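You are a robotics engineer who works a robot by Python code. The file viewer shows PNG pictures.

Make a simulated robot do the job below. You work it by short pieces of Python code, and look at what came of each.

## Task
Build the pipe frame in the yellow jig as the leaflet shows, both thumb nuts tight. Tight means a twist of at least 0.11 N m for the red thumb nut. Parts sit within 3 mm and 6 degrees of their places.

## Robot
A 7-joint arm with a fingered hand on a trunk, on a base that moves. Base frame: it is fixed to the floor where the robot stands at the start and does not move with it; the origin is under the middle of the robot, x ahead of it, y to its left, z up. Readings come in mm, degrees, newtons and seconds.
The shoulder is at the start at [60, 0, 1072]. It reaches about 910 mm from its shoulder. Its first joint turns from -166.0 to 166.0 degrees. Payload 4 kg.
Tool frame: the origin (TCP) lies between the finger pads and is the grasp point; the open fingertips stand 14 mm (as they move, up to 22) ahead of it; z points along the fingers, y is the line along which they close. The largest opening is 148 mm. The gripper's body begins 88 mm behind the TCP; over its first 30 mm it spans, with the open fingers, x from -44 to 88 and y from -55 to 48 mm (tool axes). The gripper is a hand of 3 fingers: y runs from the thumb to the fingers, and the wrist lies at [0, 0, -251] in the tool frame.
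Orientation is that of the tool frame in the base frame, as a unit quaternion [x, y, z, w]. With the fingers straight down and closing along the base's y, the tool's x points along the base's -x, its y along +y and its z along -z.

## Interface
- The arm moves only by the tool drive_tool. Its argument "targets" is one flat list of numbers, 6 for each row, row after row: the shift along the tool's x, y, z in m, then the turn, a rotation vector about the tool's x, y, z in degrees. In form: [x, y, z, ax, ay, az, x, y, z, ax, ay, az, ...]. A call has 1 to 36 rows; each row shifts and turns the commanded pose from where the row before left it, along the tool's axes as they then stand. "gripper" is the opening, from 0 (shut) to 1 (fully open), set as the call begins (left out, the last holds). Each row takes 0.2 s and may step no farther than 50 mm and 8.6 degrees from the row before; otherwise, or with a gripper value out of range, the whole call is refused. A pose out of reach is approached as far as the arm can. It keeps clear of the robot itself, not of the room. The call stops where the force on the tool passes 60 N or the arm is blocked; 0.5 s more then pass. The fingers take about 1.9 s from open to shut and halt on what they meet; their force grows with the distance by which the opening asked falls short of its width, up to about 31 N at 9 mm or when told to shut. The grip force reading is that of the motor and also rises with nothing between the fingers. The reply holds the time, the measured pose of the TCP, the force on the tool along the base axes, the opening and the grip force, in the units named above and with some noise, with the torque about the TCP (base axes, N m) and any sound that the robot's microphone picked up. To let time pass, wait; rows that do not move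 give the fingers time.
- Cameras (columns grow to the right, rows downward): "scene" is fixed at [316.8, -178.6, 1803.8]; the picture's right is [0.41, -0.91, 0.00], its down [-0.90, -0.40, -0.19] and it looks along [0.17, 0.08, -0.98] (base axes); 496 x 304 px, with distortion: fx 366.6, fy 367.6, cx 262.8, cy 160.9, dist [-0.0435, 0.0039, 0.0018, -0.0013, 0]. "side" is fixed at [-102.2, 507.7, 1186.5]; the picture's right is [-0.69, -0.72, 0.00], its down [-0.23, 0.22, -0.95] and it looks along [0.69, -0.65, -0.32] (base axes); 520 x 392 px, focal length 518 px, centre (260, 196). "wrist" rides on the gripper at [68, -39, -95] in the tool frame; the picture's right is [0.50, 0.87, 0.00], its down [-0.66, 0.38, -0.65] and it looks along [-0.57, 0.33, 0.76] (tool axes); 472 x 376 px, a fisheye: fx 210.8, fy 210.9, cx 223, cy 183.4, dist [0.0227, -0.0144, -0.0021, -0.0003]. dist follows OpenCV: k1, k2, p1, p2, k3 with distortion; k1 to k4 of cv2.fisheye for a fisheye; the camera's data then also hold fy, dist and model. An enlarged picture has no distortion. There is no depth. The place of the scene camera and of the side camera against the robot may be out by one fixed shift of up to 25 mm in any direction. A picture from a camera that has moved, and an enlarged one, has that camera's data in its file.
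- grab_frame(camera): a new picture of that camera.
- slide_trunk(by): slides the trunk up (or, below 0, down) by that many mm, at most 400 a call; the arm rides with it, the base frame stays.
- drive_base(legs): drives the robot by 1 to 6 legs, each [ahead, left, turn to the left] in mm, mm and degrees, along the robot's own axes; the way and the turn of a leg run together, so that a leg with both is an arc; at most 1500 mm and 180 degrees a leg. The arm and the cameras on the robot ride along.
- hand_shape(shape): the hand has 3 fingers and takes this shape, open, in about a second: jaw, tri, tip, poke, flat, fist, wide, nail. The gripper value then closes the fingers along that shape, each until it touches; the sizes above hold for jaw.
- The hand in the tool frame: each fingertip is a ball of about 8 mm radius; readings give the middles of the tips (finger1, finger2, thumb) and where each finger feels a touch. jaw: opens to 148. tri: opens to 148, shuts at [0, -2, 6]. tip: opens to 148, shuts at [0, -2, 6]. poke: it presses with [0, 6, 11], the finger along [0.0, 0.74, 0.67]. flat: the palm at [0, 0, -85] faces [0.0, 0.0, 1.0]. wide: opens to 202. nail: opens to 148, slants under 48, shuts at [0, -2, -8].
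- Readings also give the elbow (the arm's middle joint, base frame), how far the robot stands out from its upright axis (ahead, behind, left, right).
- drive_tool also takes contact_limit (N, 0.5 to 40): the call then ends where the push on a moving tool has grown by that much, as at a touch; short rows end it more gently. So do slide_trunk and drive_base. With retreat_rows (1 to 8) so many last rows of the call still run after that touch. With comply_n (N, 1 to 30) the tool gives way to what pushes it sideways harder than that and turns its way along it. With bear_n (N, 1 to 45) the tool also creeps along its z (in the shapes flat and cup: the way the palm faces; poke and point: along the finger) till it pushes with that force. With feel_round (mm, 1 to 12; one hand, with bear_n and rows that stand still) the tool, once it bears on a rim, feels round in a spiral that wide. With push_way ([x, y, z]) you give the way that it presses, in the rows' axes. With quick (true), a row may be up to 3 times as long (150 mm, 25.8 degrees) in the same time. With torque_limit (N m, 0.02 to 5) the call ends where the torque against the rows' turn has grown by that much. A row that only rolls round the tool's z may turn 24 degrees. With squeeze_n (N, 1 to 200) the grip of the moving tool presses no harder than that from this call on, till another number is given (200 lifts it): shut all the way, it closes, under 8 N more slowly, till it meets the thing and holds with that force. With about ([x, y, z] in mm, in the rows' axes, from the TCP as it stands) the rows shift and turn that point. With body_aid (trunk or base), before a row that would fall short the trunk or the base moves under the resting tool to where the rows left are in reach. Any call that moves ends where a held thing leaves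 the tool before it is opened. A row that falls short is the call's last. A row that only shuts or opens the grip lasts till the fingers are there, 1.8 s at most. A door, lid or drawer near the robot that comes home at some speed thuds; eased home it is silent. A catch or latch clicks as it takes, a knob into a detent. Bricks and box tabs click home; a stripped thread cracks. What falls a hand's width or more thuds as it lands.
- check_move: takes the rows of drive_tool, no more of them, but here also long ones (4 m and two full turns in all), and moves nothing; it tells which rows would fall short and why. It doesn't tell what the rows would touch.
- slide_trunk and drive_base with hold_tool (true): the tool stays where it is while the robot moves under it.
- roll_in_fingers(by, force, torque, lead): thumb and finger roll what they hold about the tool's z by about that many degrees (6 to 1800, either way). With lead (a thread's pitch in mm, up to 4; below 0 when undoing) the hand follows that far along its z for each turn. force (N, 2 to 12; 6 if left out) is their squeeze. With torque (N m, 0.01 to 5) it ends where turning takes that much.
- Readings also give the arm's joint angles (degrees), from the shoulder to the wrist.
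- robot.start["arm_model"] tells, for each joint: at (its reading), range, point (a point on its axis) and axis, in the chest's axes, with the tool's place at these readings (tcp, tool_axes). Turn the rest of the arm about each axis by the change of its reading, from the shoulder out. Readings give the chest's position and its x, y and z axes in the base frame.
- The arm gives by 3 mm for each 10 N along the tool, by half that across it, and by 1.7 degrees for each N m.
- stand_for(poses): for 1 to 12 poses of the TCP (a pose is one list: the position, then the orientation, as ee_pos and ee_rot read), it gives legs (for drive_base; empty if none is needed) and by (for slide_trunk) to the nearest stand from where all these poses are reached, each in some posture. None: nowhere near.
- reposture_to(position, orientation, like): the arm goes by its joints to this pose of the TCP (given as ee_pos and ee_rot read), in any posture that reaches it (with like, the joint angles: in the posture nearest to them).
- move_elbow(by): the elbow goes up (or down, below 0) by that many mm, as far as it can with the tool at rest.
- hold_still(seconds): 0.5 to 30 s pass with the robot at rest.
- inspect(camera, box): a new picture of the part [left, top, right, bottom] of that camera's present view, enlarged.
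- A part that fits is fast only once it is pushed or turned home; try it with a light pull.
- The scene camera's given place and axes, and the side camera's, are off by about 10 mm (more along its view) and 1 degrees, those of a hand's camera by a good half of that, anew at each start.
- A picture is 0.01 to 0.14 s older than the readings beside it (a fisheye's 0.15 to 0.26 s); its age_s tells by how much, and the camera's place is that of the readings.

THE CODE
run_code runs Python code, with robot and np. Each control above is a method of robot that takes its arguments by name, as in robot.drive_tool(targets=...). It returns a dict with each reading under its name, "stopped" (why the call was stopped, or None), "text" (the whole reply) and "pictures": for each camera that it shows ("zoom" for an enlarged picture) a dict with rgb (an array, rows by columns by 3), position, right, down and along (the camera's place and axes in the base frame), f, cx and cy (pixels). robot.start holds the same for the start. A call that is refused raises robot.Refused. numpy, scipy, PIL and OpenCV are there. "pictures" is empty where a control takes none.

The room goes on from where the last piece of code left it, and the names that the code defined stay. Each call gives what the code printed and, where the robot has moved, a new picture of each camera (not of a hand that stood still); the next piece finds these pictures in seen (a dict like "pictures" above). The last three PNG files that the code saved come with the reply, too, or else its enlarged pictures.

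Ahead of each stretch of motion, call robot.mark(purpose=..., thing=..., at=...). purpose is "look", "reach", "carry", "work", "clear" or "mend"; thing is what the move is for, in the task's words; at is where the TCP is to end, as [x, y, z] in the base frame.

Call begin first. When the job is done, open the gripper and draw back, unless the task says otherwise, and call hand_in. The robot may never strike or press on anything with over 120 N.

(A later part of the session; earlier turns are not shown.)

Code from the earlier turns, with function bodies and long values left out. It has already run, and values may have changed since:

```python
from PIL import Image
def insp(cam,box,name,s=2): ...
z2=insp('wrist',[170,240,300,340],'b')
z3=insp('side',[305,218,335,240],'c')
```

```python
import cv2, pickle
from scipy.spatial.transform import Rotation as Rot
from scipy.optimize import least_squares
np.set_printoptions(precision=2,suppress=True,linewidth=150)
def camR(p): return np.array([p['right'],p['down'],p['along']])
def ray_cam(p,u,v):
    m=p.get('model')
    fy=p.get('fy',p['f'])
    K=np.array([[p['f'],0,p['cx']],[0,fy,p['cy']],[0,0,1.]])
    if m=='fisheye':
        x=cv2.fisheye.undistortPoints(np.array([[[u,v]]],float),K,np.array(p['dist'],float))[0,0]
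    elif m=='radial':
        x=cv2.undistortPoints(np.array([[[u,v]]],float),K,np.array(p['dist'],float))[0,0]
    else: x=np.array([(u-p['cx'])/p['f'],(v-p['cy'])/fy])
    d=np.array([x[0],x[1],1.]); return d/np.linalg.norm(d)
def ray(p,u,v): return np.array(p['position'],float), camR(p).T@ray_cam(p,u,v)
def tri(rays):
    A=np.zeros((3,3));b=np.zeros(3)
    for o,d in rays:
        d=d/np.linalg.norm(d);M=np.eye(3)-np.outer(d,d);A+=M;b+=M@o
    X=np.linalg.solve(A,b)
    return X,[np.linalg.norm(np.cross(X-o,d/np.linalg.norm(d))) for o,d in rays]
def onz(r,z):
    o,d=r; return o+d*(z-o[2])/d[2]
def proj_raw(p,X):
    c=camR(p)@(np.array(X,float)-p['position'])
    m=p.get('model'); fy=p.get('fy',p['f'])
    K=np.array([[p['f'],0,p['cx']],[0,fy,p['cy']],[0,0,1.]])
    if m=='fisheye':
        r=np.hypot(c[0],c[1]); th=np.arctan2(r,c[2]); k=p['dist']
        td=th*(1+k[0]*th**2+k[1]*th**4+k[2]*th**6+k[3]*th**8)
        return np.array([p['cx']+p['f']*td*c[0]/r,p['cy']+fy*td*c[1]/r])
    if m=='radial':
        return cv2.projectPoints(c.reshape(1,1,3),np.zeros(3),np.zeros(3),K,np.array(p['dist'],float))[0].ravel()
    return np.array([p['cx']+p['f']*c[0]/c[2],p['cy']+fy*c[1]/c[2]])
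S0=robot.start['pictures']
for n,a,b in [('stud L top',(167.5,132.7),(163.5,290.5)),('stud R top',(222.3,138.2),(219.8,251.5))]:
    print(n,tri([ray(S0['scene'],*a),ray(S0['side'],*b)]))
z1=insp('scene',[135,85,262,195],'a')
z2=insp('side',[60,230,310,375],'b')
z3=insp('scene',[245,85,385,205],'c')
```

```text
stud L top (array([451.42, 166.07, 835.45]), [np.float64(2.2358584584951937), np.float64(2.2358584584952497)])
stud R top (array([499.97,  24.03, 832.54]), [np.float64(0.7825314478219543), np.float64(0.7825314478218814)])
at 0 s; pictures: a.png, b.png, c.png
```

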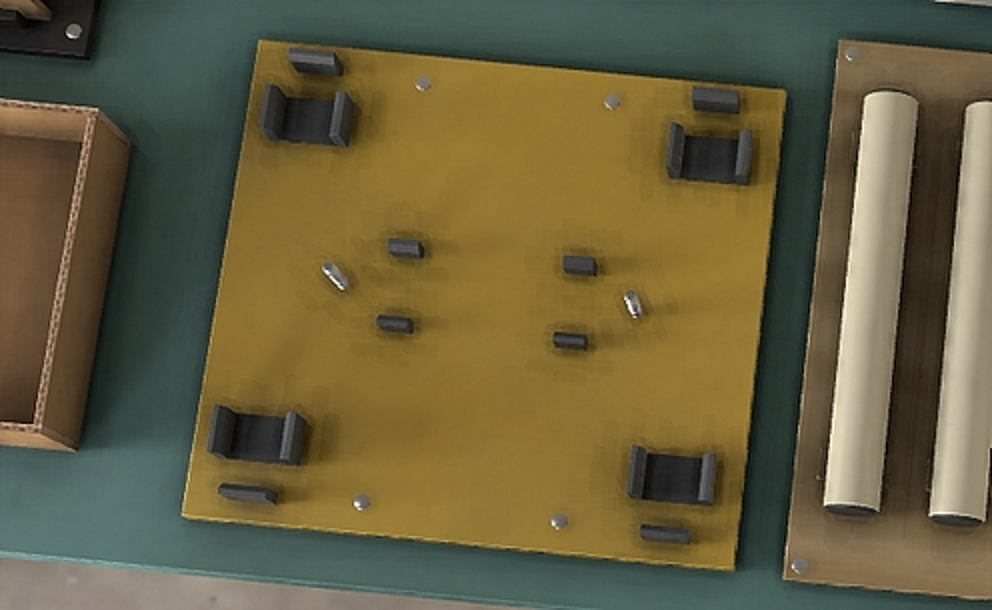

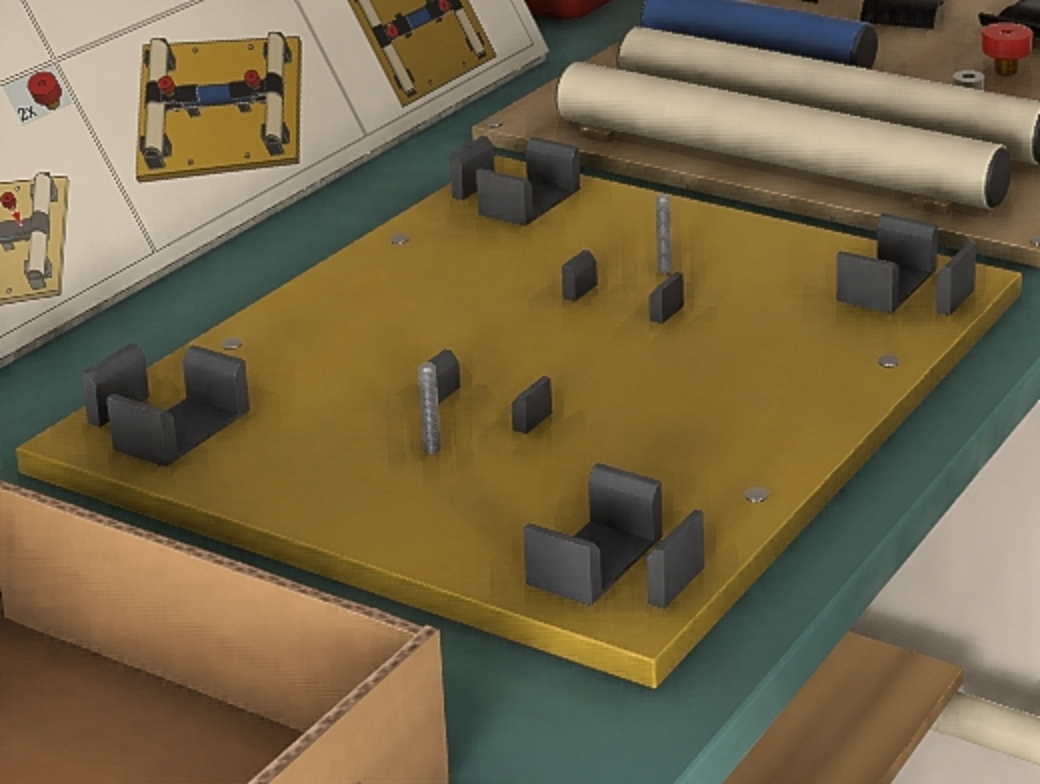

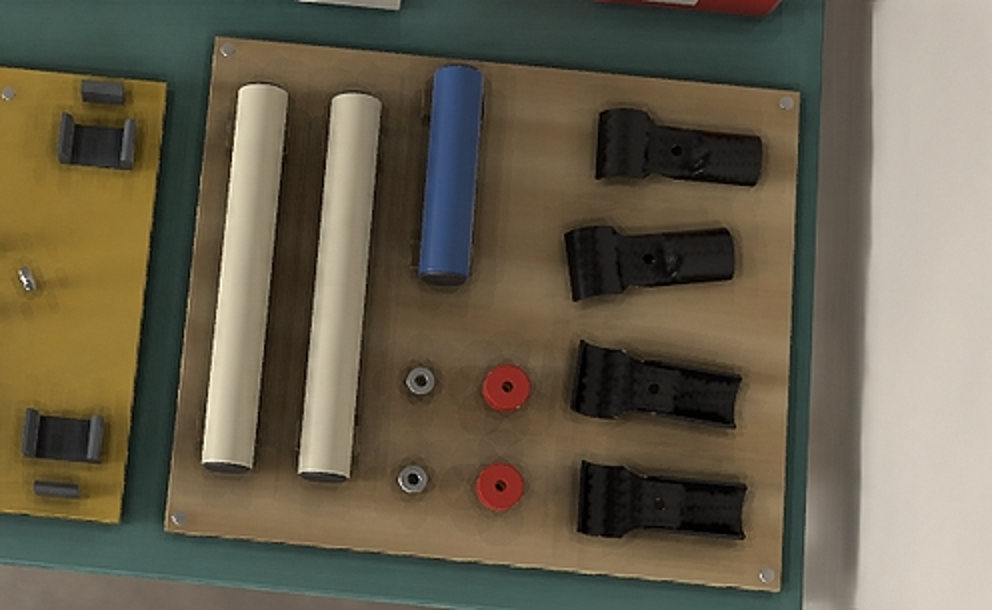

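```python
def rz(p,u,v,s=2): return ray(p,u/s,v/s)
sc={'JS1':rz(z1,423,84),'JS2':rz(z1,612,102),'JS3':rz(z1,362,503),'JS4':rz(z1,559,522),'SL':rz(z1,328,269),'SR':rz(z1,630,298),
    'BS1':rz(z3,227,50),'BS2':rz(z3,786,103),'BS3':rz(z3,178,518),'BS4':rz(z3,767,575),
    'P1':rz(z3,420,380),'P2':rz(z3,412,479),'N1':rz(z3,507,386),'N2':rz(z3,500,486),
    'H1':rz(z3,677,150),'H2':rz(z3,649,259),'H3':rz(z3,654,388),'H4':rz(z3,659,503)}
zA=robot.inspect(camera='side',box=[280,180,367,245])['pictures']['zoom']
zB=robot.inspect(camera='side',box=[225,180,312,245])['pictures']['zoom']
sd={'JS1':rz(z2,232,344),'JS2':rz(z2,399,239),'JS3':rz(z2,756,494),'JS4':rz(z2,888,361),'SL':rz(z2,427,365),'SR':rz(z2,663,198),
    'BS1':rz(z2,495,124),'BS3':rz(z2,1038,241),'BS2':rz(zB,368,97),'BS4':rz(zA,1001,301),
    'P1':rz(zA,153,503),'P2':rz(zA,463,561),'N1':rz(zA,264,376),'N2':rz(zA,566,428),
    'H1':rz(zB,387,187),'H2':rz(zB,661,257),'H3':rz(zA,388,289),'H4':rz(zA,733,333)}
L={}
for k in sc:
    X,e=tri([sc[k],sd[k]]); L[k]=X; print(k,X,np.round(e,2))
from PIL import ImageDraw
def zoom_at(cam,uv,half):
    W,H={'scene':(496,304),'side':(520,392),'wrist':(472,376)}[cam]
    u,v=uv
    hw=half;hh=half*H/W if cam!='wrist' else half
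    box=[max(0,u-hw),max(0,v-hh),min(W,u+hw),min(H,v+hh)]
    return robot.inspect(camera=cam,box=[int(round(b)) for b in box])['pictures']['zoom']
z=insp('wrist',[105,160,235,250],'a')
zw1=z
zw2=insp('wrist',[215,175,335,260],'b')
```

```text
JS1 [565.52 177.42 801.02] [0.6 0.6]
JS2 [597.14  83.92 801.32] [0.12 0.12]
JS3 [355.01 106.58 802.68] [1.07 1.07]
JS4 [386.93  13.16 802.53] [0.45 0.45]
SL [451.77 165.79 833.53] [0.85 0.85]
SR [500.    23.91 832.9 ] [0. 0.]
BS1 [673.13 -18.02 799.29] [0.91 0.91]
BS2 [ 774.55 -319.35  801.11] [3.03 3.03]
BS3 [ 416.41 -103.91  800.9 ] [0.22 0.22]
BS4 [ 519.19 -405.69  801.93] [2.01 2.01]
P1 [ 537.83 -193.5   814.17] [0.83 0.83]
P2 [ 486.13 -210.72  814.24] [0.87 0.87]
N1 [ 552.61 -237.33  821.19] [1.14 1.14]
N2 [ 500.87 -254.64  821.42] [1.21 1.21]
H1 [ 721.01 -273.12  805.59] [2.31 2.31]
H2 [ 655.86 -282.06  805.58] [2.36 2.36]
H3 [ 587.52 -311.28  809.78] [1.76 1.76]
H4 [ 529.47 -337.21  810.09] [1.32 1.32]
at 0 s; pictures: a.png, b.png
```

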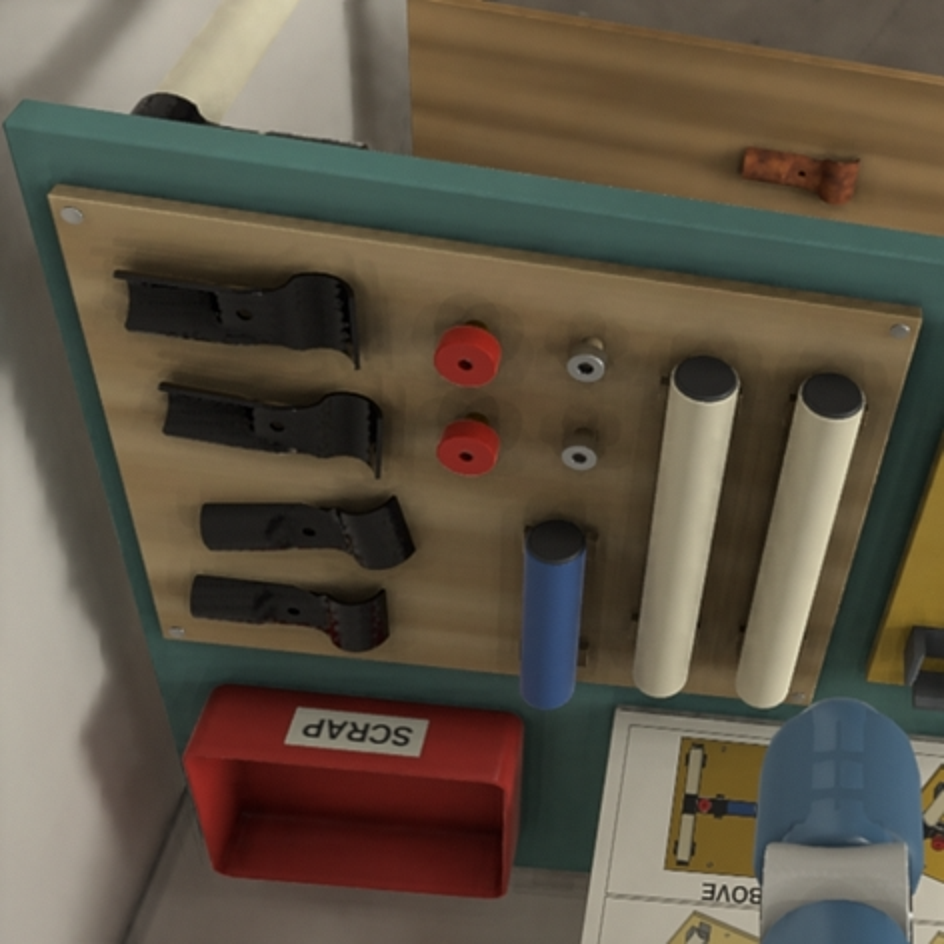

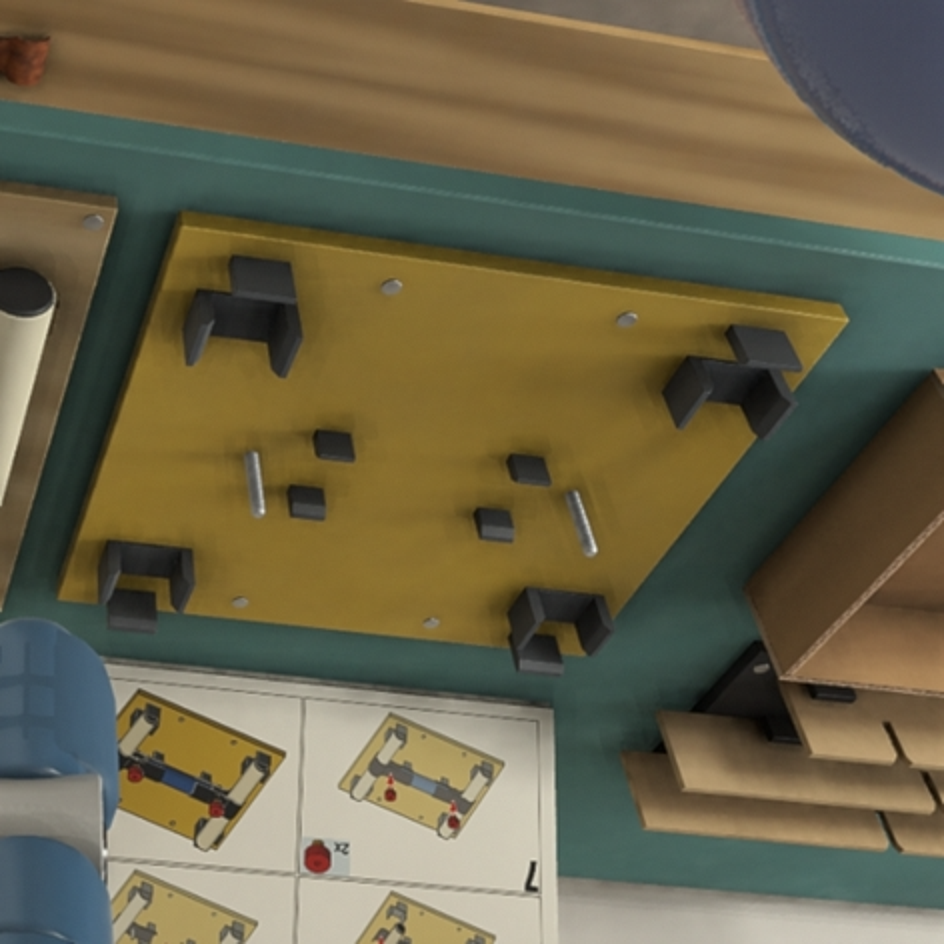

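```python
for i in range(3):
    r=robot.grab_frame(camera='wrist'); print(r['text']); p=r['pictures']['wrist']; print(p['position'],p['along'])
wr={'BS4':(zw1,72,215),'BS3':(zw1,899,330),'BS2':(zw1,177,632),'BS1':(zw1,799,697),'N2':(zw1,465,365),'N1':(zw1,466,456),'P2':(zw1,586,368),'P1':(zw1,579,457),
    'H4':(zw1,244,314),'H3':(zw1,276,426),'H2':(zw1,309,532),'H1':(zw1,293,610),
    'JS4':(zw2,392,287),'JS3':(zw2,627,319),'JS2':(zw2,240,602),'JS1':(zw2,431,622),'SR':(zw2,259,512),'SL':(zw2,591,551)}
for k,(p,u,v) in wr.items():
    o,d=rz(p,u,v); X=L[k]; off=(X-o)-((X-o)@d)*d
    print(k,off)
Image.fromarray(S0['side']['rgb']).save('a.png')
zf=insp('side',[435,0,520,90],'b')
zg=insp('scene',[240,260,320,304],'c')
```

```text
taken
[ 113.8 -310.2 1207.6] [ 0.56  0.33 -0.76]
taken
[ 113.8 -310.2 1207.6] [ 0.56  0.33 -0.76]
taken
[ 113.8 -310.2 1207.6] [ 0.56  0.33 -0.76]
BS4 [-1.29  9.76 -3.92]
BS3 [-4.46 11.53  2.18]
BS2 [-0.2   7.8  -0.84]
BS1 [-2.25  7.14  1.85]
N2 [-2.76 10.58 -1.59]
N1 [-2.11 10.05 -0.82]
P2 [-3.12 10.86 -0.54]
P1 [-2.45 10.46  0.14]
H4 [-1.45 10.44 -2.58]
H3 [-1.27  9.85 -1.87]
H2 [-1.24  8.47 -1.37]
H1 [-0.47  8.44 -0.25]
JS4 [-4.67  8.74  3.63]
JS3 [-4.25  7.53  5.09]
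JS2 [-2.99  7.07  3.16]
JS1 [-2.74  6.12  4.21]
SR [-3.8   8.06  3.07]
SL [-3.41  6.42  4.99]
at 0 s; pictures: a.png, b.png, c.png
```

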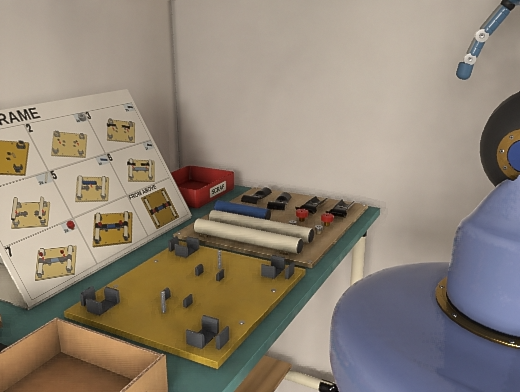

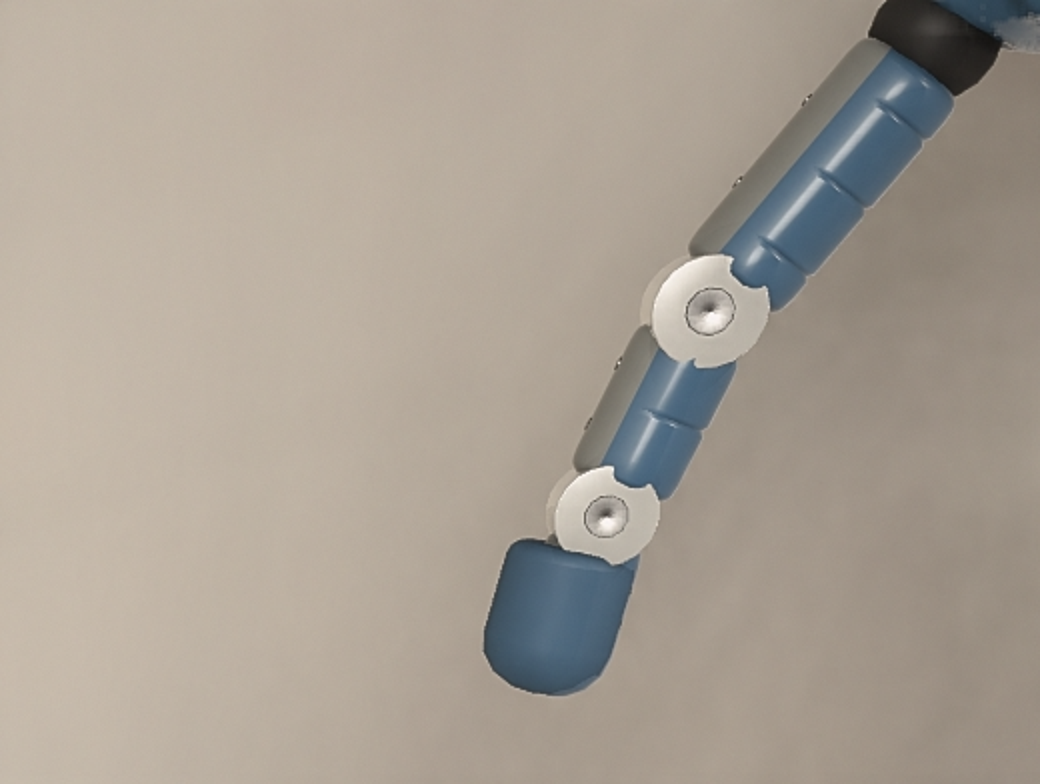

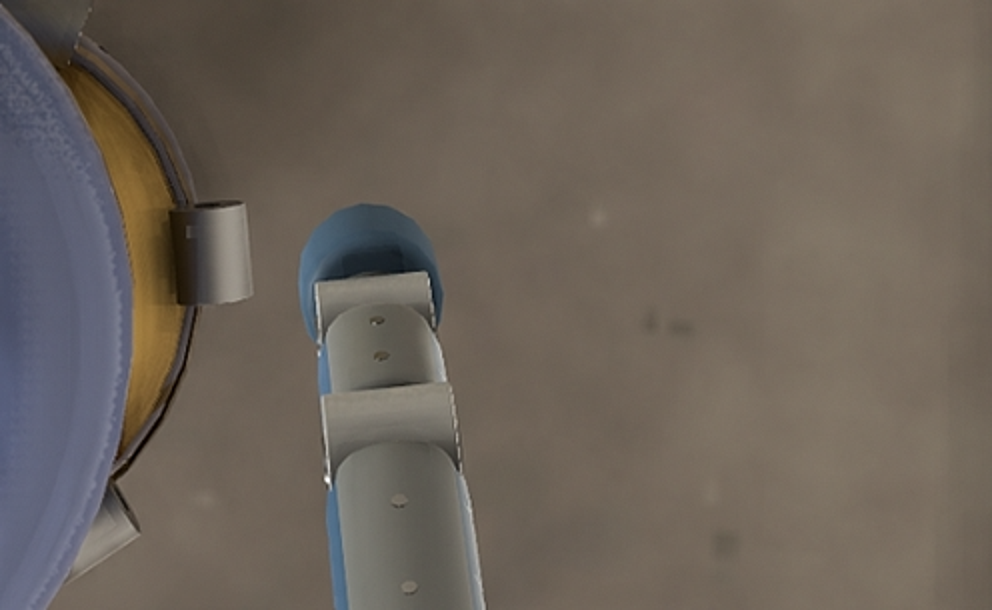

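```python
from scipy.interpolate import CubicSpline, PchipInterpolator
R0=np.array([[-1,0,0],[0,1,0],[0,0,-1.]])
def Rz(a): return Rot.from_euler('z',a,degrees=True).as_matrix()
def Ryaw(psi): return Rz(psi)@R0
CAMP=np.array([68,-39,-95.])
# nominal camera mount from start
_R=Rot.from_quat(robot.start['ee_rot']).as_matrix()
print('mount pos',_R.T@(S0['wrist']['position']-np.array(robot.start['ee_pos'])))
print(camR(S0['wrist'])@_R)
a30=np.radians(30)
al=np.array([-np.cos(a30)*0.6545,np.sin(a30)*0.6545,0.756]); al/=np.linalg.norm(al)
print(al)
# observations: (landmark, camera/view id, unit ray in nominal camera axes, sigma in rad)
OBS=[];VIEWS={}
def reg_view(name,p):
    VIEWS[name]=(np.array(p['position'],float),Rot.from_matrix(camR(p)).as_matrix())
reg_view('scene',S0['scene']);reg_view('side',S0['side']);reg_view('w0',S0['wrist'])
def add(k,view,p,u,v,s=2,sig=1.2):
    OBS.append((k,view,ray_cam(p,u/s,v/s),max(sig/s/p['f'],2e-4)))
for k in sc:
    OBS.append((k,'scene',VIEWS['scene'][1]@sc[k][1],5e-4 if k[0]!='S' else 8e-4))
    OBS.append((k,'side',VIEWS['side'][1]@sd[k][1],4e-4 if k[0]!='S' else 8e-4))
for k,(p,u,v) in wr.items(): add(k,'w0',p,u,v,sig=1.5 if k[0]!='S' else 3)
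CAL={'scene':np.zeros(6),'side':np.zeros(6),'wrist':np.zeros(6)}
VD={}
KNOWN=[]  # (point, view, ray, sigma)
def cam_pose(view,cal=None,vd=None,nom=None):
    cal=cal or CAL; vd=VD if vd is None else vd
    o,R=nom if nom is not None else VIEWS[view]
    if view in('scene','side'):
        c=cal[view]; return o+c[:3], Rot.from_rotvec(np.radians(c[3:])).as_matrix()@R
    c=cal['wrist']; d=vd.get(view,np.zeros(6))
    return o+R.T@c[:3]+d[:3], Rot.from_rotvec(np.radians(c[3:]+d[3:])).as_matrix()@R
SAMEZ=[['JS1','JS2','JS3','JS4'],['BS1','BS2','BS3','BS4'],['SL','SR'],['P1','P2'],['N1','N2']]
def bundle(verbose=True):
    ks=sorted({o[0] for o in OBS}); wv=sorted({o[1] for o in OBS if o[1] not in('scene','side')})
    x0=np.concatenate([CAL['scene'],CAL['side'],CAL['wrist']]+[VD.get(w,np.zeros(6)) for w in wv]+[L[k] for k in ks])
    def unpack(x):
        cal={'scene':x[:6],'side':x[6:12],'wrist':x[12:18]}
        vd={w:x[18+6*i:24+6*i] for i,w in enumerate(wv)}
        n=18+6*len(wv); P={k:x[n+3*i:n+3*i+3] for i,k in enumerate(ks)}
        return cal,vd,P
    def res(x):
        cal,vd,P=unpack(x); r=[]
        cp={v:cam_pose(v,cal,vd) for v in VIEWS}
        for k,v,d,s in OBS:
            o,R=cp[v]; c=R@(P[k]-o); c=c/np.linalg.norm(c); r.append((c-d)/s)
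        for X,v,d,s in KNOWN:
            o,R=cp[v]; c=R@(X-o); c=c/np.linalg.norm(c); r.append((c-d)/s)
        r.append(cal['scene']/[15,15,18,1,1,1]);r.append(cal['side']/[15,15,15,1,1,1]);r.append(cal['wrist']/[4,4,5,.6,.6,.6])
        for w in wv: r.append(vd[w]/[.3,.3,.3,.06,.06,.06])
        for g in SAMEZ:
            zz=np.array([P[k][2] for k in g if k in P]); r.append((zz-zz.mean())/0.15)
        return np.concatenate(r)
    s=least_squares(res,x0,loss='soft_l1',f_scale=2.0)
    cal,vd,P=unpack(s.x); CAL.update(cal);VD.update(vd);L.update(P)
    cov=np.linalg.inv(s.jac.T@s.jac); sg=np.sqrt(np.diag(cov)); c2,v2,P2=unpack(sg)
    if verbose:
        for c in CAL: print(c,CAL[c],'+-',c2[c])
        for k in ks:
            if k[0] in 'SPN' or verbose>1: print(k,L[k],'+-',P2[k])
        rr=res(s.x)[:3*len(OBS)].reshape(-1,3); e=np.linalg.norm(rr,axis=1)
        print('rms',np.sqrt((e**2).mean()),[(OBS[i][0],OBS[i][1],round(e[i],1)) for i in np.argsort(-e)[:6]])
tip2=np.array(robot.start['ee_pos'])+_R@np.array([-71,41,6.])
KNOWN.append((tip2,'side',ray_cam(zf,549/2,632/2),3e-3))
KNOWN.append((tip2,'scene',ray_cam(zg,369/2,272/2),3e-3))
print(proj_raw(zf,tip2)*2,proj_raw(zg,tip2)*2)
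bundle(2)
def q_of(psi): return Rot.from_matrix(Ryaw(psi)).as_quat().tolist()
for nm,X,psi in [('H1',L['H1'],-71),('H1',L['H1'],-251),('H2',L['H2'],-251),('H4',L['H4'],-251),('SL',L['SL'],-71),('SR',L['SR'],-251)]:
    print(nm,psi,robot.stand_for(poses=[list(map(float,X+[0,0,10]))+q_of(psi)])['text'])
```

```text
mount pos [ 67.9  -38.41 -94.88]
[[ 0.5   0.87 -0.  ]
 [-0.66  0.38 -0.65]
 [-0.56  0.33  0.76]]
[-0.57  0.33  0.76]
[510.01 692.  ] [425.12 231.31]
scene [ 3.07  3.72  4.84 -0.16 -0.64  0.9 ] +- [5.8  5.34 9.78 0.4  0.39 0.42]
side [ 0.78  3.59 -6.56  0.06  0.19 -0.  ] +- [ 7.48 10.9   3.09  0.11  0.41  0.16]
wrist [ 2.26 -3.96  5.63  0.29  0.18 -0.01] +- [2.55 2.57 3.23 0.17 0.32 0.33]
BS1 [688.44 -18.99 786.22] +- [7.31 5.19 5.48]
BS2 [ 797.29 -326.74  786.23] +- [8.81 5.51 5.48]
BS3 [ 428.95 -109.52  786.21] +- [3.79 3.39 5.48]
BS4 [ 537.41 -417.74  786.2 ] +- [5.24 4.8  5.48]
H1 [ 741.51 -279.56  791.14] +- [7.94 4.93 5.48]
H2 [ 675.1  -289.07  791.16] +- [6.97 4.56 5.46]
H3 [ 605.83 -319.95  794.86] +- [6.   4.32 5.39]
H4 [ 546.9  -347.21  794.81] +- [5.23 4.2  5.38]
JS1 [576.39 178.58 788.44] +- [6.42 6.74 5.48]
JS2 [609.85  83.96 788.46] +- [6.51 5.79 5.47]
JS3 [364.25 104.44 788.49] +- [3.94 5.34 5.47]
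JS4 [397.5    9.9  788.47] +- [3.82 4.33 5.47]
N1 [ 568.91 -244.15  807.01] +- [5.41 3.76 5.2 ]
N2 [ 516.52 -262.37  807.02] +- [4.71 3.53 5.2 ]
P1 [ 553.33 -199.59  799.84] +- [5.21 3.65 5.29]
P2 [ 500.93 -217.63  799.83] +- [4.52 3.38 5.29]
SL [461.4  165.82 820.46] +- [5.07 6.27 5.09]
SR [511.66  22.24 820.42] +- [5.06 4.77 5.08]
rms 0.4150033957768243 [('H2', 'scene', np.float64(0.9)), ('BS3', 'w0', np.float64(0.7)), ('P1', 'scene', np.float64(0.7)), ('H4', 'scene', np.float64(0.7)), ('JS4', 'w0', np.float64(0.7)), ('SL', 'side', np.float64(0.6))]
H1 -71 legs: [[150.0, -225.0, 0.0]]
by: 0.0
H1 -251 legs: [[150.0, -225.0, 0.0]]
by: 0.0
H2 -251 legs: [[150.0, -75.0, 0.0]]
by: 0.0
H4 -251 legs: [[75.0, -75.0, 0.0]]
by: 0.0
SL -71 legs: []
by: 0.0
SR -251 legs: []
by: 0.0
at 0 s; pictures: scene, wrist, side
```

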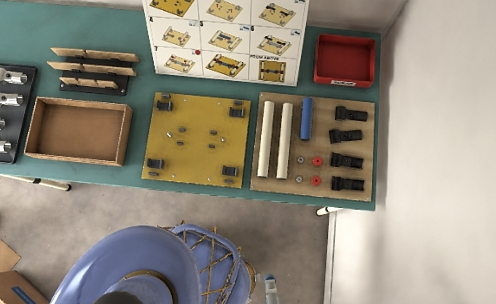

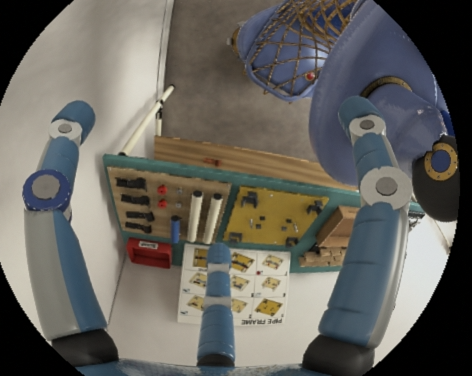

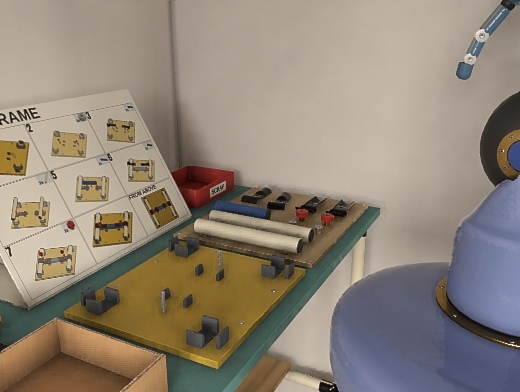

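```python
def cray(view,p,u,v,s=2):
    nom=(np.array(p['position'],float),Rot.from_matrix(camR(p)).as_matrix())
    o,R=cam_pose(view,nom=nom); return o,R.T@ray_cam(p,u/s,v/s)
def cproj(view,p,X,s=2):
    nom=(np.array(p['position'],float),Rot.from_matrix(camR(p)).as_matrix())
    o,R=cam_pose(view,nom=nom); q=dict(p); q['position']=o;q['right'],q['down'],q['along']=R
    return proj_raw(q,X)*s
U=L['SR']-L['SL'];U[2]=0;U/=np.linalg.norm(U);V=np.array([-U[1],U[0],0])
print(U,V,np.degrees(np.arctan2(V[1],V[0])))
def uv(X): return np.array([X@U,X@V,X[2]])
for nm,px,z in [('edge',(140,189),778),('edge',(374,210),778),('wall foot',(334,230),0),('wall foot',(329,300),0),('leg',(318,212),0),('skirt',(130,225),750),('skirt',(200,280),750)]:
    print(nm,uv(onz(cray('scene',S0['scene'],*px,s=1),z)))
a=insp('scene',[30,170,350,304],'a')
b=insp('wrist',[120,0,440,230],'b')
c=insp('side',[260,230,520,392],'c')
print(robot.start['arm_model'])
```

```text
[ 0.33 -0.94  0.  ] [0.94 0.33 0.  ] 19.291363930621596
edge [-71.15 332.3  778.  ]
edge [591.19 337.9  778.  ]
wall foot [640.51 293.2    0.  ]
wall foot [637.59 -33.42   0.  ]
leg [556.39 372.46   0.  ]
skirt [-92.61 230.36 750.  ]
skirt [124.77 101.14 750.  ]
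{'at': [-0.34, -20.08, -51.91, 114.79, -16.01, 78.38, -136.49], 'range': [[-164.0, 164.0], [-84.0, 118.0], [-147.0, 147.0], [2.0, 147.0], [-164.0, 164.0], [-115.0, 115.0], [-172.0, 172.0]], 'point': [[60.1, 0.0, -161.7], [60.1, 0.0, 0.2], [25.4, -0.2, 95.0], [-34.1, -29.3, 324.1], [33.2, -114.9, 337.6], [181.5, -271.2, 293.3], [181.4, -271.1, 223.3]], 'axis': [[-0.0001, 0.0, -1.0], [-0.0059, 1.0, 0.0], [-0.3432, -0.002, 0.9393], [0.7355, 0.6213, 0.2701], [0.6742, -0.7105, -0.2016], [0.7254, 0.6883, 0.0], [-0.0002, 0.0001, -1.0]], 'slides': [False, False, False, False, False, False, False], 'tcp': [181.4, -271.1, 42.6], 'tool_axes': [[-1.0, 0.0002, 0.0002], [0.0002, 1.0, 0.0001], [-0.0002, 0.0001, -1.0]]}
at 0 s; pictures: a.png, b.png, c.png
```

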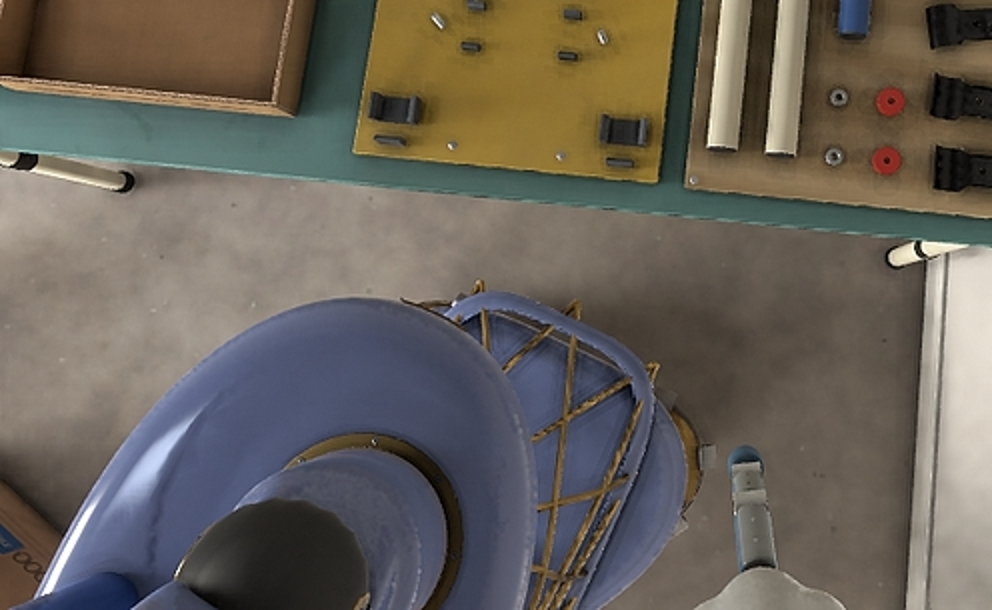

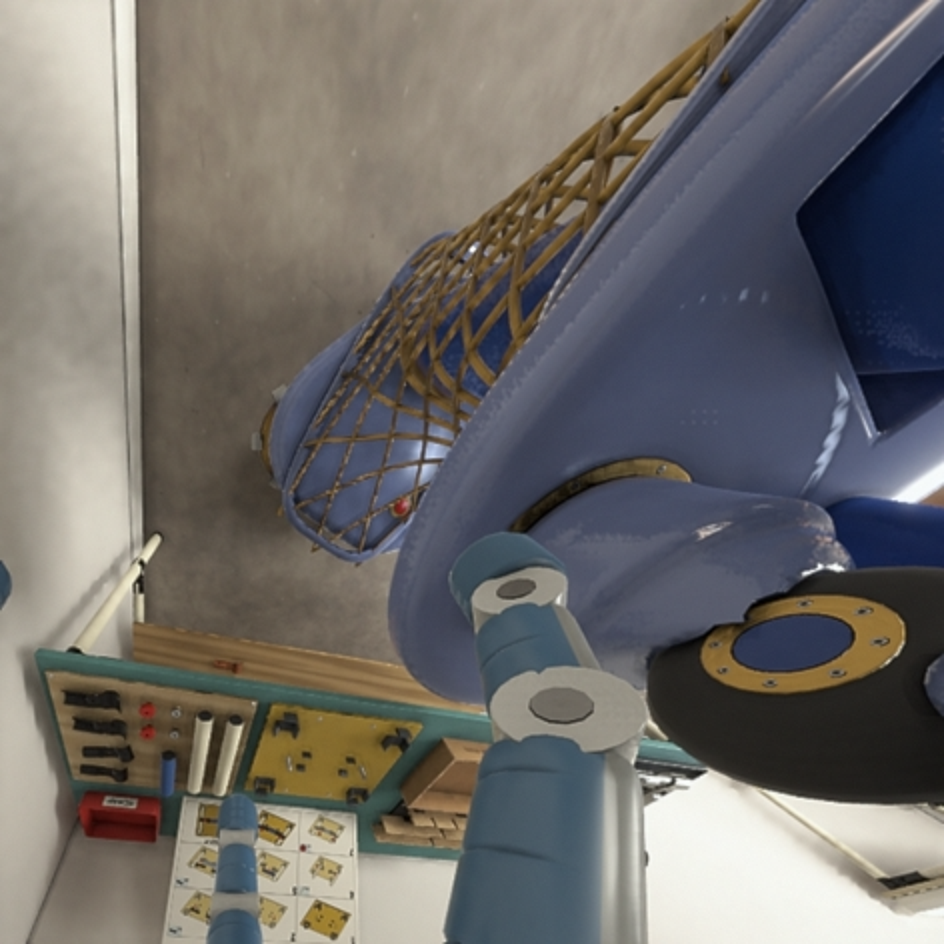

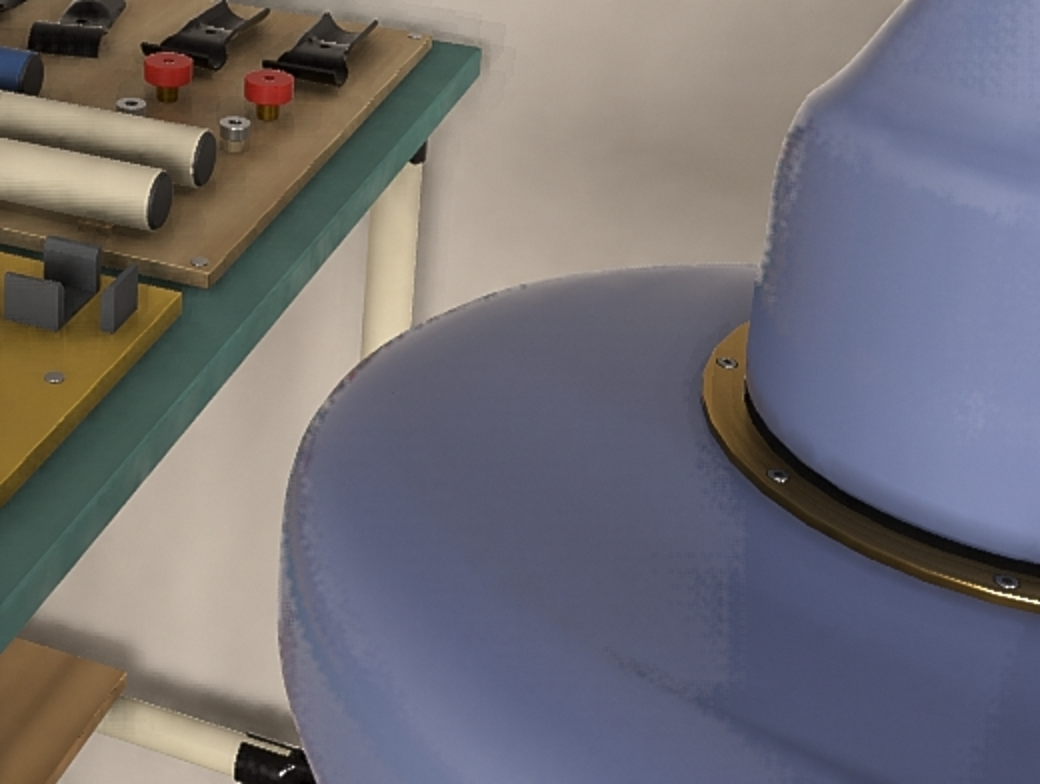

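```python
ST={'r':robot.start}
def pose(r=None):
    r=r or ST['r']; 
    return np.array(r['ee_pos'],float),Rot.from_quat(r['ee_rot']).as_matrix()
def yaw_of(R): 
    M=R@R0.T; return np.degrees(np.arctan2(M[1,0]-M[0,1],M[0,0]+M[1,1]))
def to_rows(p,R,seq):
    out=[]
    for p2,R2 in seq:
        out+=list(R.T@(p2-p)/1000)+list(np.degrees(Rot.from_matrix(R.T@R2).as_rotvec())); p,R=p2,R2
    return [float(x) for x in out]
p,R=pose()
for d in [520,560,590,610,630,650]:
    X=np.array([60+d*np.cos(np.radians(-30)),d*np.sin(np.radians(-30)),800])
    seq=[(p+(X-p)*t+np.array([0,0,80*np.sin(np.pi*t)]),Ryaw(-71*t)) for t in np.linspace(0,1,21)[1:]]
    print(d,robot.check_move(targets=to_rows(p,R,seq))['text'])
for nm,px,z in [('base front',(490,292),200),('base front',(578,302),150),('base',(655,365),150),('wheel',(715,455),80),('base left',(405,300),150),('skirt',(350,297),880),('skirt',(190,365),880),('skirt',(530,470),880)]:
    X=onz(cray('scene',a,*px),z);print(nm,X,uv(X))
```

```text
520 every row is in reach
fingertips at the last pose, as now bent (base frame): [[526.0, -180.0, 795.0], [572.0, -314.0, 796.0], [432.0, -287.0, 796.0]]
560 every row is in reach
fingertips at the last pose, as now bent (base frame): [[560.0, -200.0, 795.0], [607.0, -334.0, 796.0], [467.0, -307.0, 796.0]]
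590 every row is in reach
fingertips at the last pose, as now bent (base frame): [[586.0, -215.0, 795.0], [632.0, -349.0, 796.0], [493.0, -322.0, 796.0]]
610 every row is in reach
fingertips at the last pose, as now bent (base frame): [[603.0, -225.0, 795.0], [649.0, -359.0, 796.0], [510.0, -332.0, 796.0]]
630 every row is in reach
fingertips at the last pose, as now bent (base frame): [[621.0, -235.0, 795.0], [667.0, -369.0, 796.0], [527.0, -342.0, 796.0]]
650 every row is in reach
fingertips at the last pose, as now bent (base frame): [[638.0, -245.0, 795.0], [684.0, -379.0, 796.0], [545.0, -352.0, 796.0]]
base front [225.7  120.68 200.  ] [-39.34 252.9  200.  ]
base front [263.73   7.17 150.  ] [ 80.36 251.29 150.  ]
base [ 230.01 -133.22  150.  ] [201.73 173.09 150.  ]
wheel [ 146.11 -268.23   80.  ] [301.44  49.29  80.  ]
base left [160.71 236.6  150.  ] [-170.22  229.85  150.  ]
skirt [214.14  97.15 880.  ] [-20.95 234.21 880.  ]
skirt [112.9  187.63 880.  ] [-139.8   168.55  880.  ]
skirt [154.76 -96.51 880.  ] [142.21 114.18 880.  ]
at 0 s; pictures: scene, wrist, side
```

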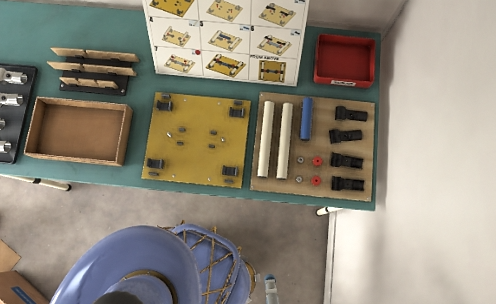

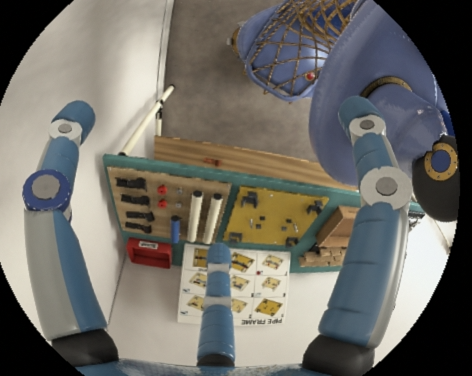

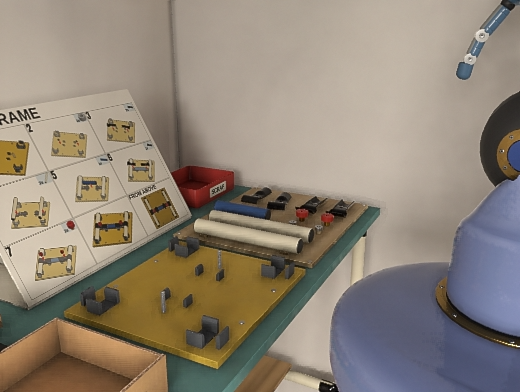

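```python
LOG=[]
def show(r,keys=('t','ee_pos','force','ft_torque','width','grasp_force','fingertips','joint angles')):
    ST['r']=r; LOG.append(r)
    p,R=pose(r); tilt=np.degrees(np.arccos(np.clip(-R[2,2],-1,1)))
    skip=('ee_rot','shape','elbow','trunk travel','robot x','stands out','chest')
    print(' | '.join(l for l in r['text'].split('\n') if not l.startswith(skip)),'| yaw %.2f tilt %.2f'%(yaw_of(R),tilt),'| stopped:',r['stopped'])
    return r
PSI={'v':0.0}
def cur_psi():
    y=yaw_of(pose()[1]); return y+360*np.round((PSI['v']-y)/360)
def plan(wps,vmax=40,wmax=8.0,blend=25,ramp=3,p0=None,R0_=None,Rend=None):
    # wps: list of (pos, psi); corners are rounded; speed ramps at both ends
    p,R=pose()
    if p0 is not None: p,R=p0,R0_
    ps=cur_psi()
    Q=[np.r_[p,ps]]+[np.r_[np.array(w[0],float),w[1]] for w in wps]
    pts=[Q[0]]
    for i in range(1,len(Q)-1):
        a,b,c=Q[i-1],Q[i],Q[i+1]
        la=max(np.linalg.norm((b-a)[:3]),1e-6);lc=max(np.linalg.norm((c-b)[:3]),1e-6)
        s=b+(a-b)*min(.5,blend/la);e=b+(c-b)*min(.5,blend/lc)
        for t in np.linspace(0,1,12): pts.append((1-t)**2*s+2*t*(1-t)*b+t*t*e)
    pts.append(Q[-1]);pts=np.array(pts)
    d=np.diff(pts,axis=0); cost=np.maximum(np.linalg.norm(d[:,:3],axis=1)/vmax,np.abs(d[:,3])/wmax)+1e-9
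    s=np.r_[0,np.cumsum(cost)];T=s[-1]
    n=1
    while True:
        w=np.minimum(1,np.minimum(np.arange(1,n+1),np.arange(n,0,-1))/(ramp+0.0)) if ramp else np.ones(n)
        if w.sum()>=T: break
        n+=1
    ss=np.cumsum(w)/w.sum()*T
    q=np.array([np.interp(ss,s,pts[:,j]) for j in range(4)]).T
    e0=Rot.from_matrix(R@Ryaw(ps).T).as_rotvec()
    e1=np.zeros(3) if Rend is None else Rot.from_matrix(Rend@Ryaw(q[-1,3]).T).as_rotvec()
    seq=[(x[:3],Rot.from_rotvec(e0*(1-t)+e1*t).as_matrix()@Ryaw(x[3])) for x,t in zip(q,ss/T)]
    return to_rows(p,R,seq),q[-1,3]
def go(wps,gripper=None,check=True,still=0,pk={},**kw):
    rows,pe=plan(wps,**pk); rows+= [0.0]*6*still
    n=len(rows)//6
    if check and n<=36:
        t=robot.check_move(targets=rows)['text']
        if not t.startswith('every row'): print('CHECK:',t); return None
    if gripper is not None: kw['gripper']=float(gripper)
    for i in range(0,n,36):
        r=robot.drive_tool(targets=rows[6*i:6*i+216],**kw)
        if r['stopped']: break
    PSI['v']=pe
    print(n,'rows');return show(r)
def mark(purpose,thing,at): robot.mark(purpose=purpose,thing=thing,at=[float(round(x,1)) for x in at])
mark('reach','first spacer',L['P2'])
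show(robot.hand_shape(shape='tip'))
SHIFT=np.array([94,-179,0.])
tgt=L['P2']+[0,0,100]-SHIFT
r=go([([330,-160,1040],-35),(tgt,-71)],gripper=30/148,pk=dict(blend=120))
```

```text
t: 0.9 | ee_pos: [181.7, -271.6, 1112.8] | force: [0.4, -0.1, 0.2] | ft_torque: [-0.01, 0.01, 0.03] | width: 148.1 | grasp_force: 0.0 | fingertips: [[70.9, 40.8, 5.5], [-70.9, 40.9, 6.3], [0.3, -82.4, 5.9]] | joint angles: [-0.3, -20.1, -51.9, 114.8, -16.0, 78.4, -136.5] | yaw 0.00 tilt 0.11 | stopped: None
12 rows
t: 3.9 | ee_pos: [406.8, -36.4, 901.3] | force: [-0.5, 0.5, 0.7] | ft_torque: [0.01, 0.01, 0.0] | width: 30.5 | grasp_force: 0.1 | fingertips: [[19.9, 10.8, 6.2], [-19.2, 10.7, 6.0], [-0.9, -23.2, 6.1]] | joint angles: [-13.3, 16.2, -21.5, 127.5, 9.3, 37.8, -33.9] | joints allow a turn about the tool's z of: [260.0, -150.0] | yaw -70.88 tilt 0.34 | stopped: None
at 4 s; pictures: scene, wrist, side
```

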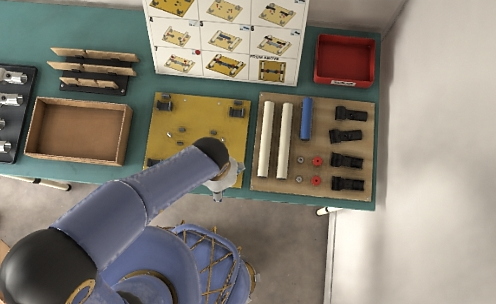

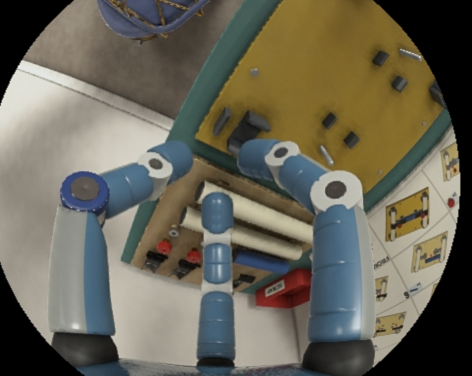

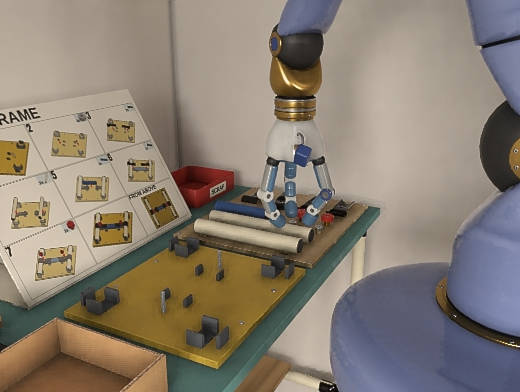

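```python
SIZE={'scene':(496,304),'side':(520,392),'wrist':(472,376)}
def full(cam): return robot.grab_frame(camera=cam)['pictures'][cam]
def zoom_pt(cam,X,half=35,fp=None):
    fp=fp or full(cam); view=cam if cam!='wrist' else 'wx'
    u,v=cproj(view,fp,X,s=1); W,H=SIZE[cam]
    if not(3<u<W-3 and 3<v<H-3): return None
    box=[int(max(0,u-half)),int(max(0,v-half*.7)),int(min(W,u+half)),int(min(H,v+half*.7))]
    return robot.inspect(camera=cam,box=box)['pictures']['zoom']
TILES={}
def montage(cam,keys,name,mm=14,T=260,cols=4,pts=None,half=35,gain=1.0):
    fp=full(cam); view=cam if cam!='wrist' else 'wx'; tiles=[]
    for k in keys:
        X=(pts or L)[k]
        try: z=zoom_pt(cam,X,half,fp)
        except Exception as e: print(k,e); continue
        if z is None: continue
        c=cproj(view,z,X,s=1); dep=(np.array(X)-z['position'])@z['along']
        hp=mm*z['f']/dep; sc_=T/(2*hp)
        M=np.array([[sc_,0,T/2-0.5-sc_*(c[0]-0.5)],[0,sc_,T/2-0.5-sc_*(c[1]-0.5)]])
        im=cv2.warpAffine(z['rgb'],M,(T,T),flags=cv2.INTER_CUBIC)
        if gain!=1: im=(255*(im/255.)**(1/gain)).astype(np.uint8)
        TILES[(cam,k)]=(z,c,sc_,T,im.copy())
        I=Image.fromarray(im);d=ImageDraw.Draw(I)
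        for a,b in[(-22,-7),(7,22)]:
            d.line([T/2+a,T/2,T/2+b,T/2],fill=(0,255,0));d.line([T/2,T/2+a,T/2,T/2+b],fill=(0,255,0))
        d.text((3,3),k,fill=(255,255,0));tiles.append(I)
    rows=(len(tiles)+cols-1)//cols
    Mo=Image.new('RGB',(cols*T,rows*T))
    for i,t in enumerate(tiles): Mo.paste(t,(i%cols*T,i//cols*T))
    Mo.save(name+'.png'); return fp
def tile_px(cam,k,x,y):
    z,c,sc_,T,_=TILES[(cam,k)]; return z,c+(np.array([x%T,y%T],float)-T/2)/sc_
def add_tile(cam,view,k,x,y,sig=2.0):
    z,c=tile_px(cam,k,x,y); sc_=TILES[(cam,k)][2]
    if view not in VIEWS: reg_view(view,z)
    d=ray_cam(z,*c); OBS.append((k,view,d,max(sig/sc_/z['f']*d[2],1.5e-4)))
montage('wrist',['JS1','JS2','JS3','JS4','SL','SR','BS1','BS2','BS3','BS4','P1','P2','N1','N2','H3','H4'],'a',mm=20)
zs1=insp('side',[245,140,345,235],'b')
zw=insp('wrist',[150,110,290,240],'c')
```

```text
at 4 s; pictures: a.png, b.png, c.png
```

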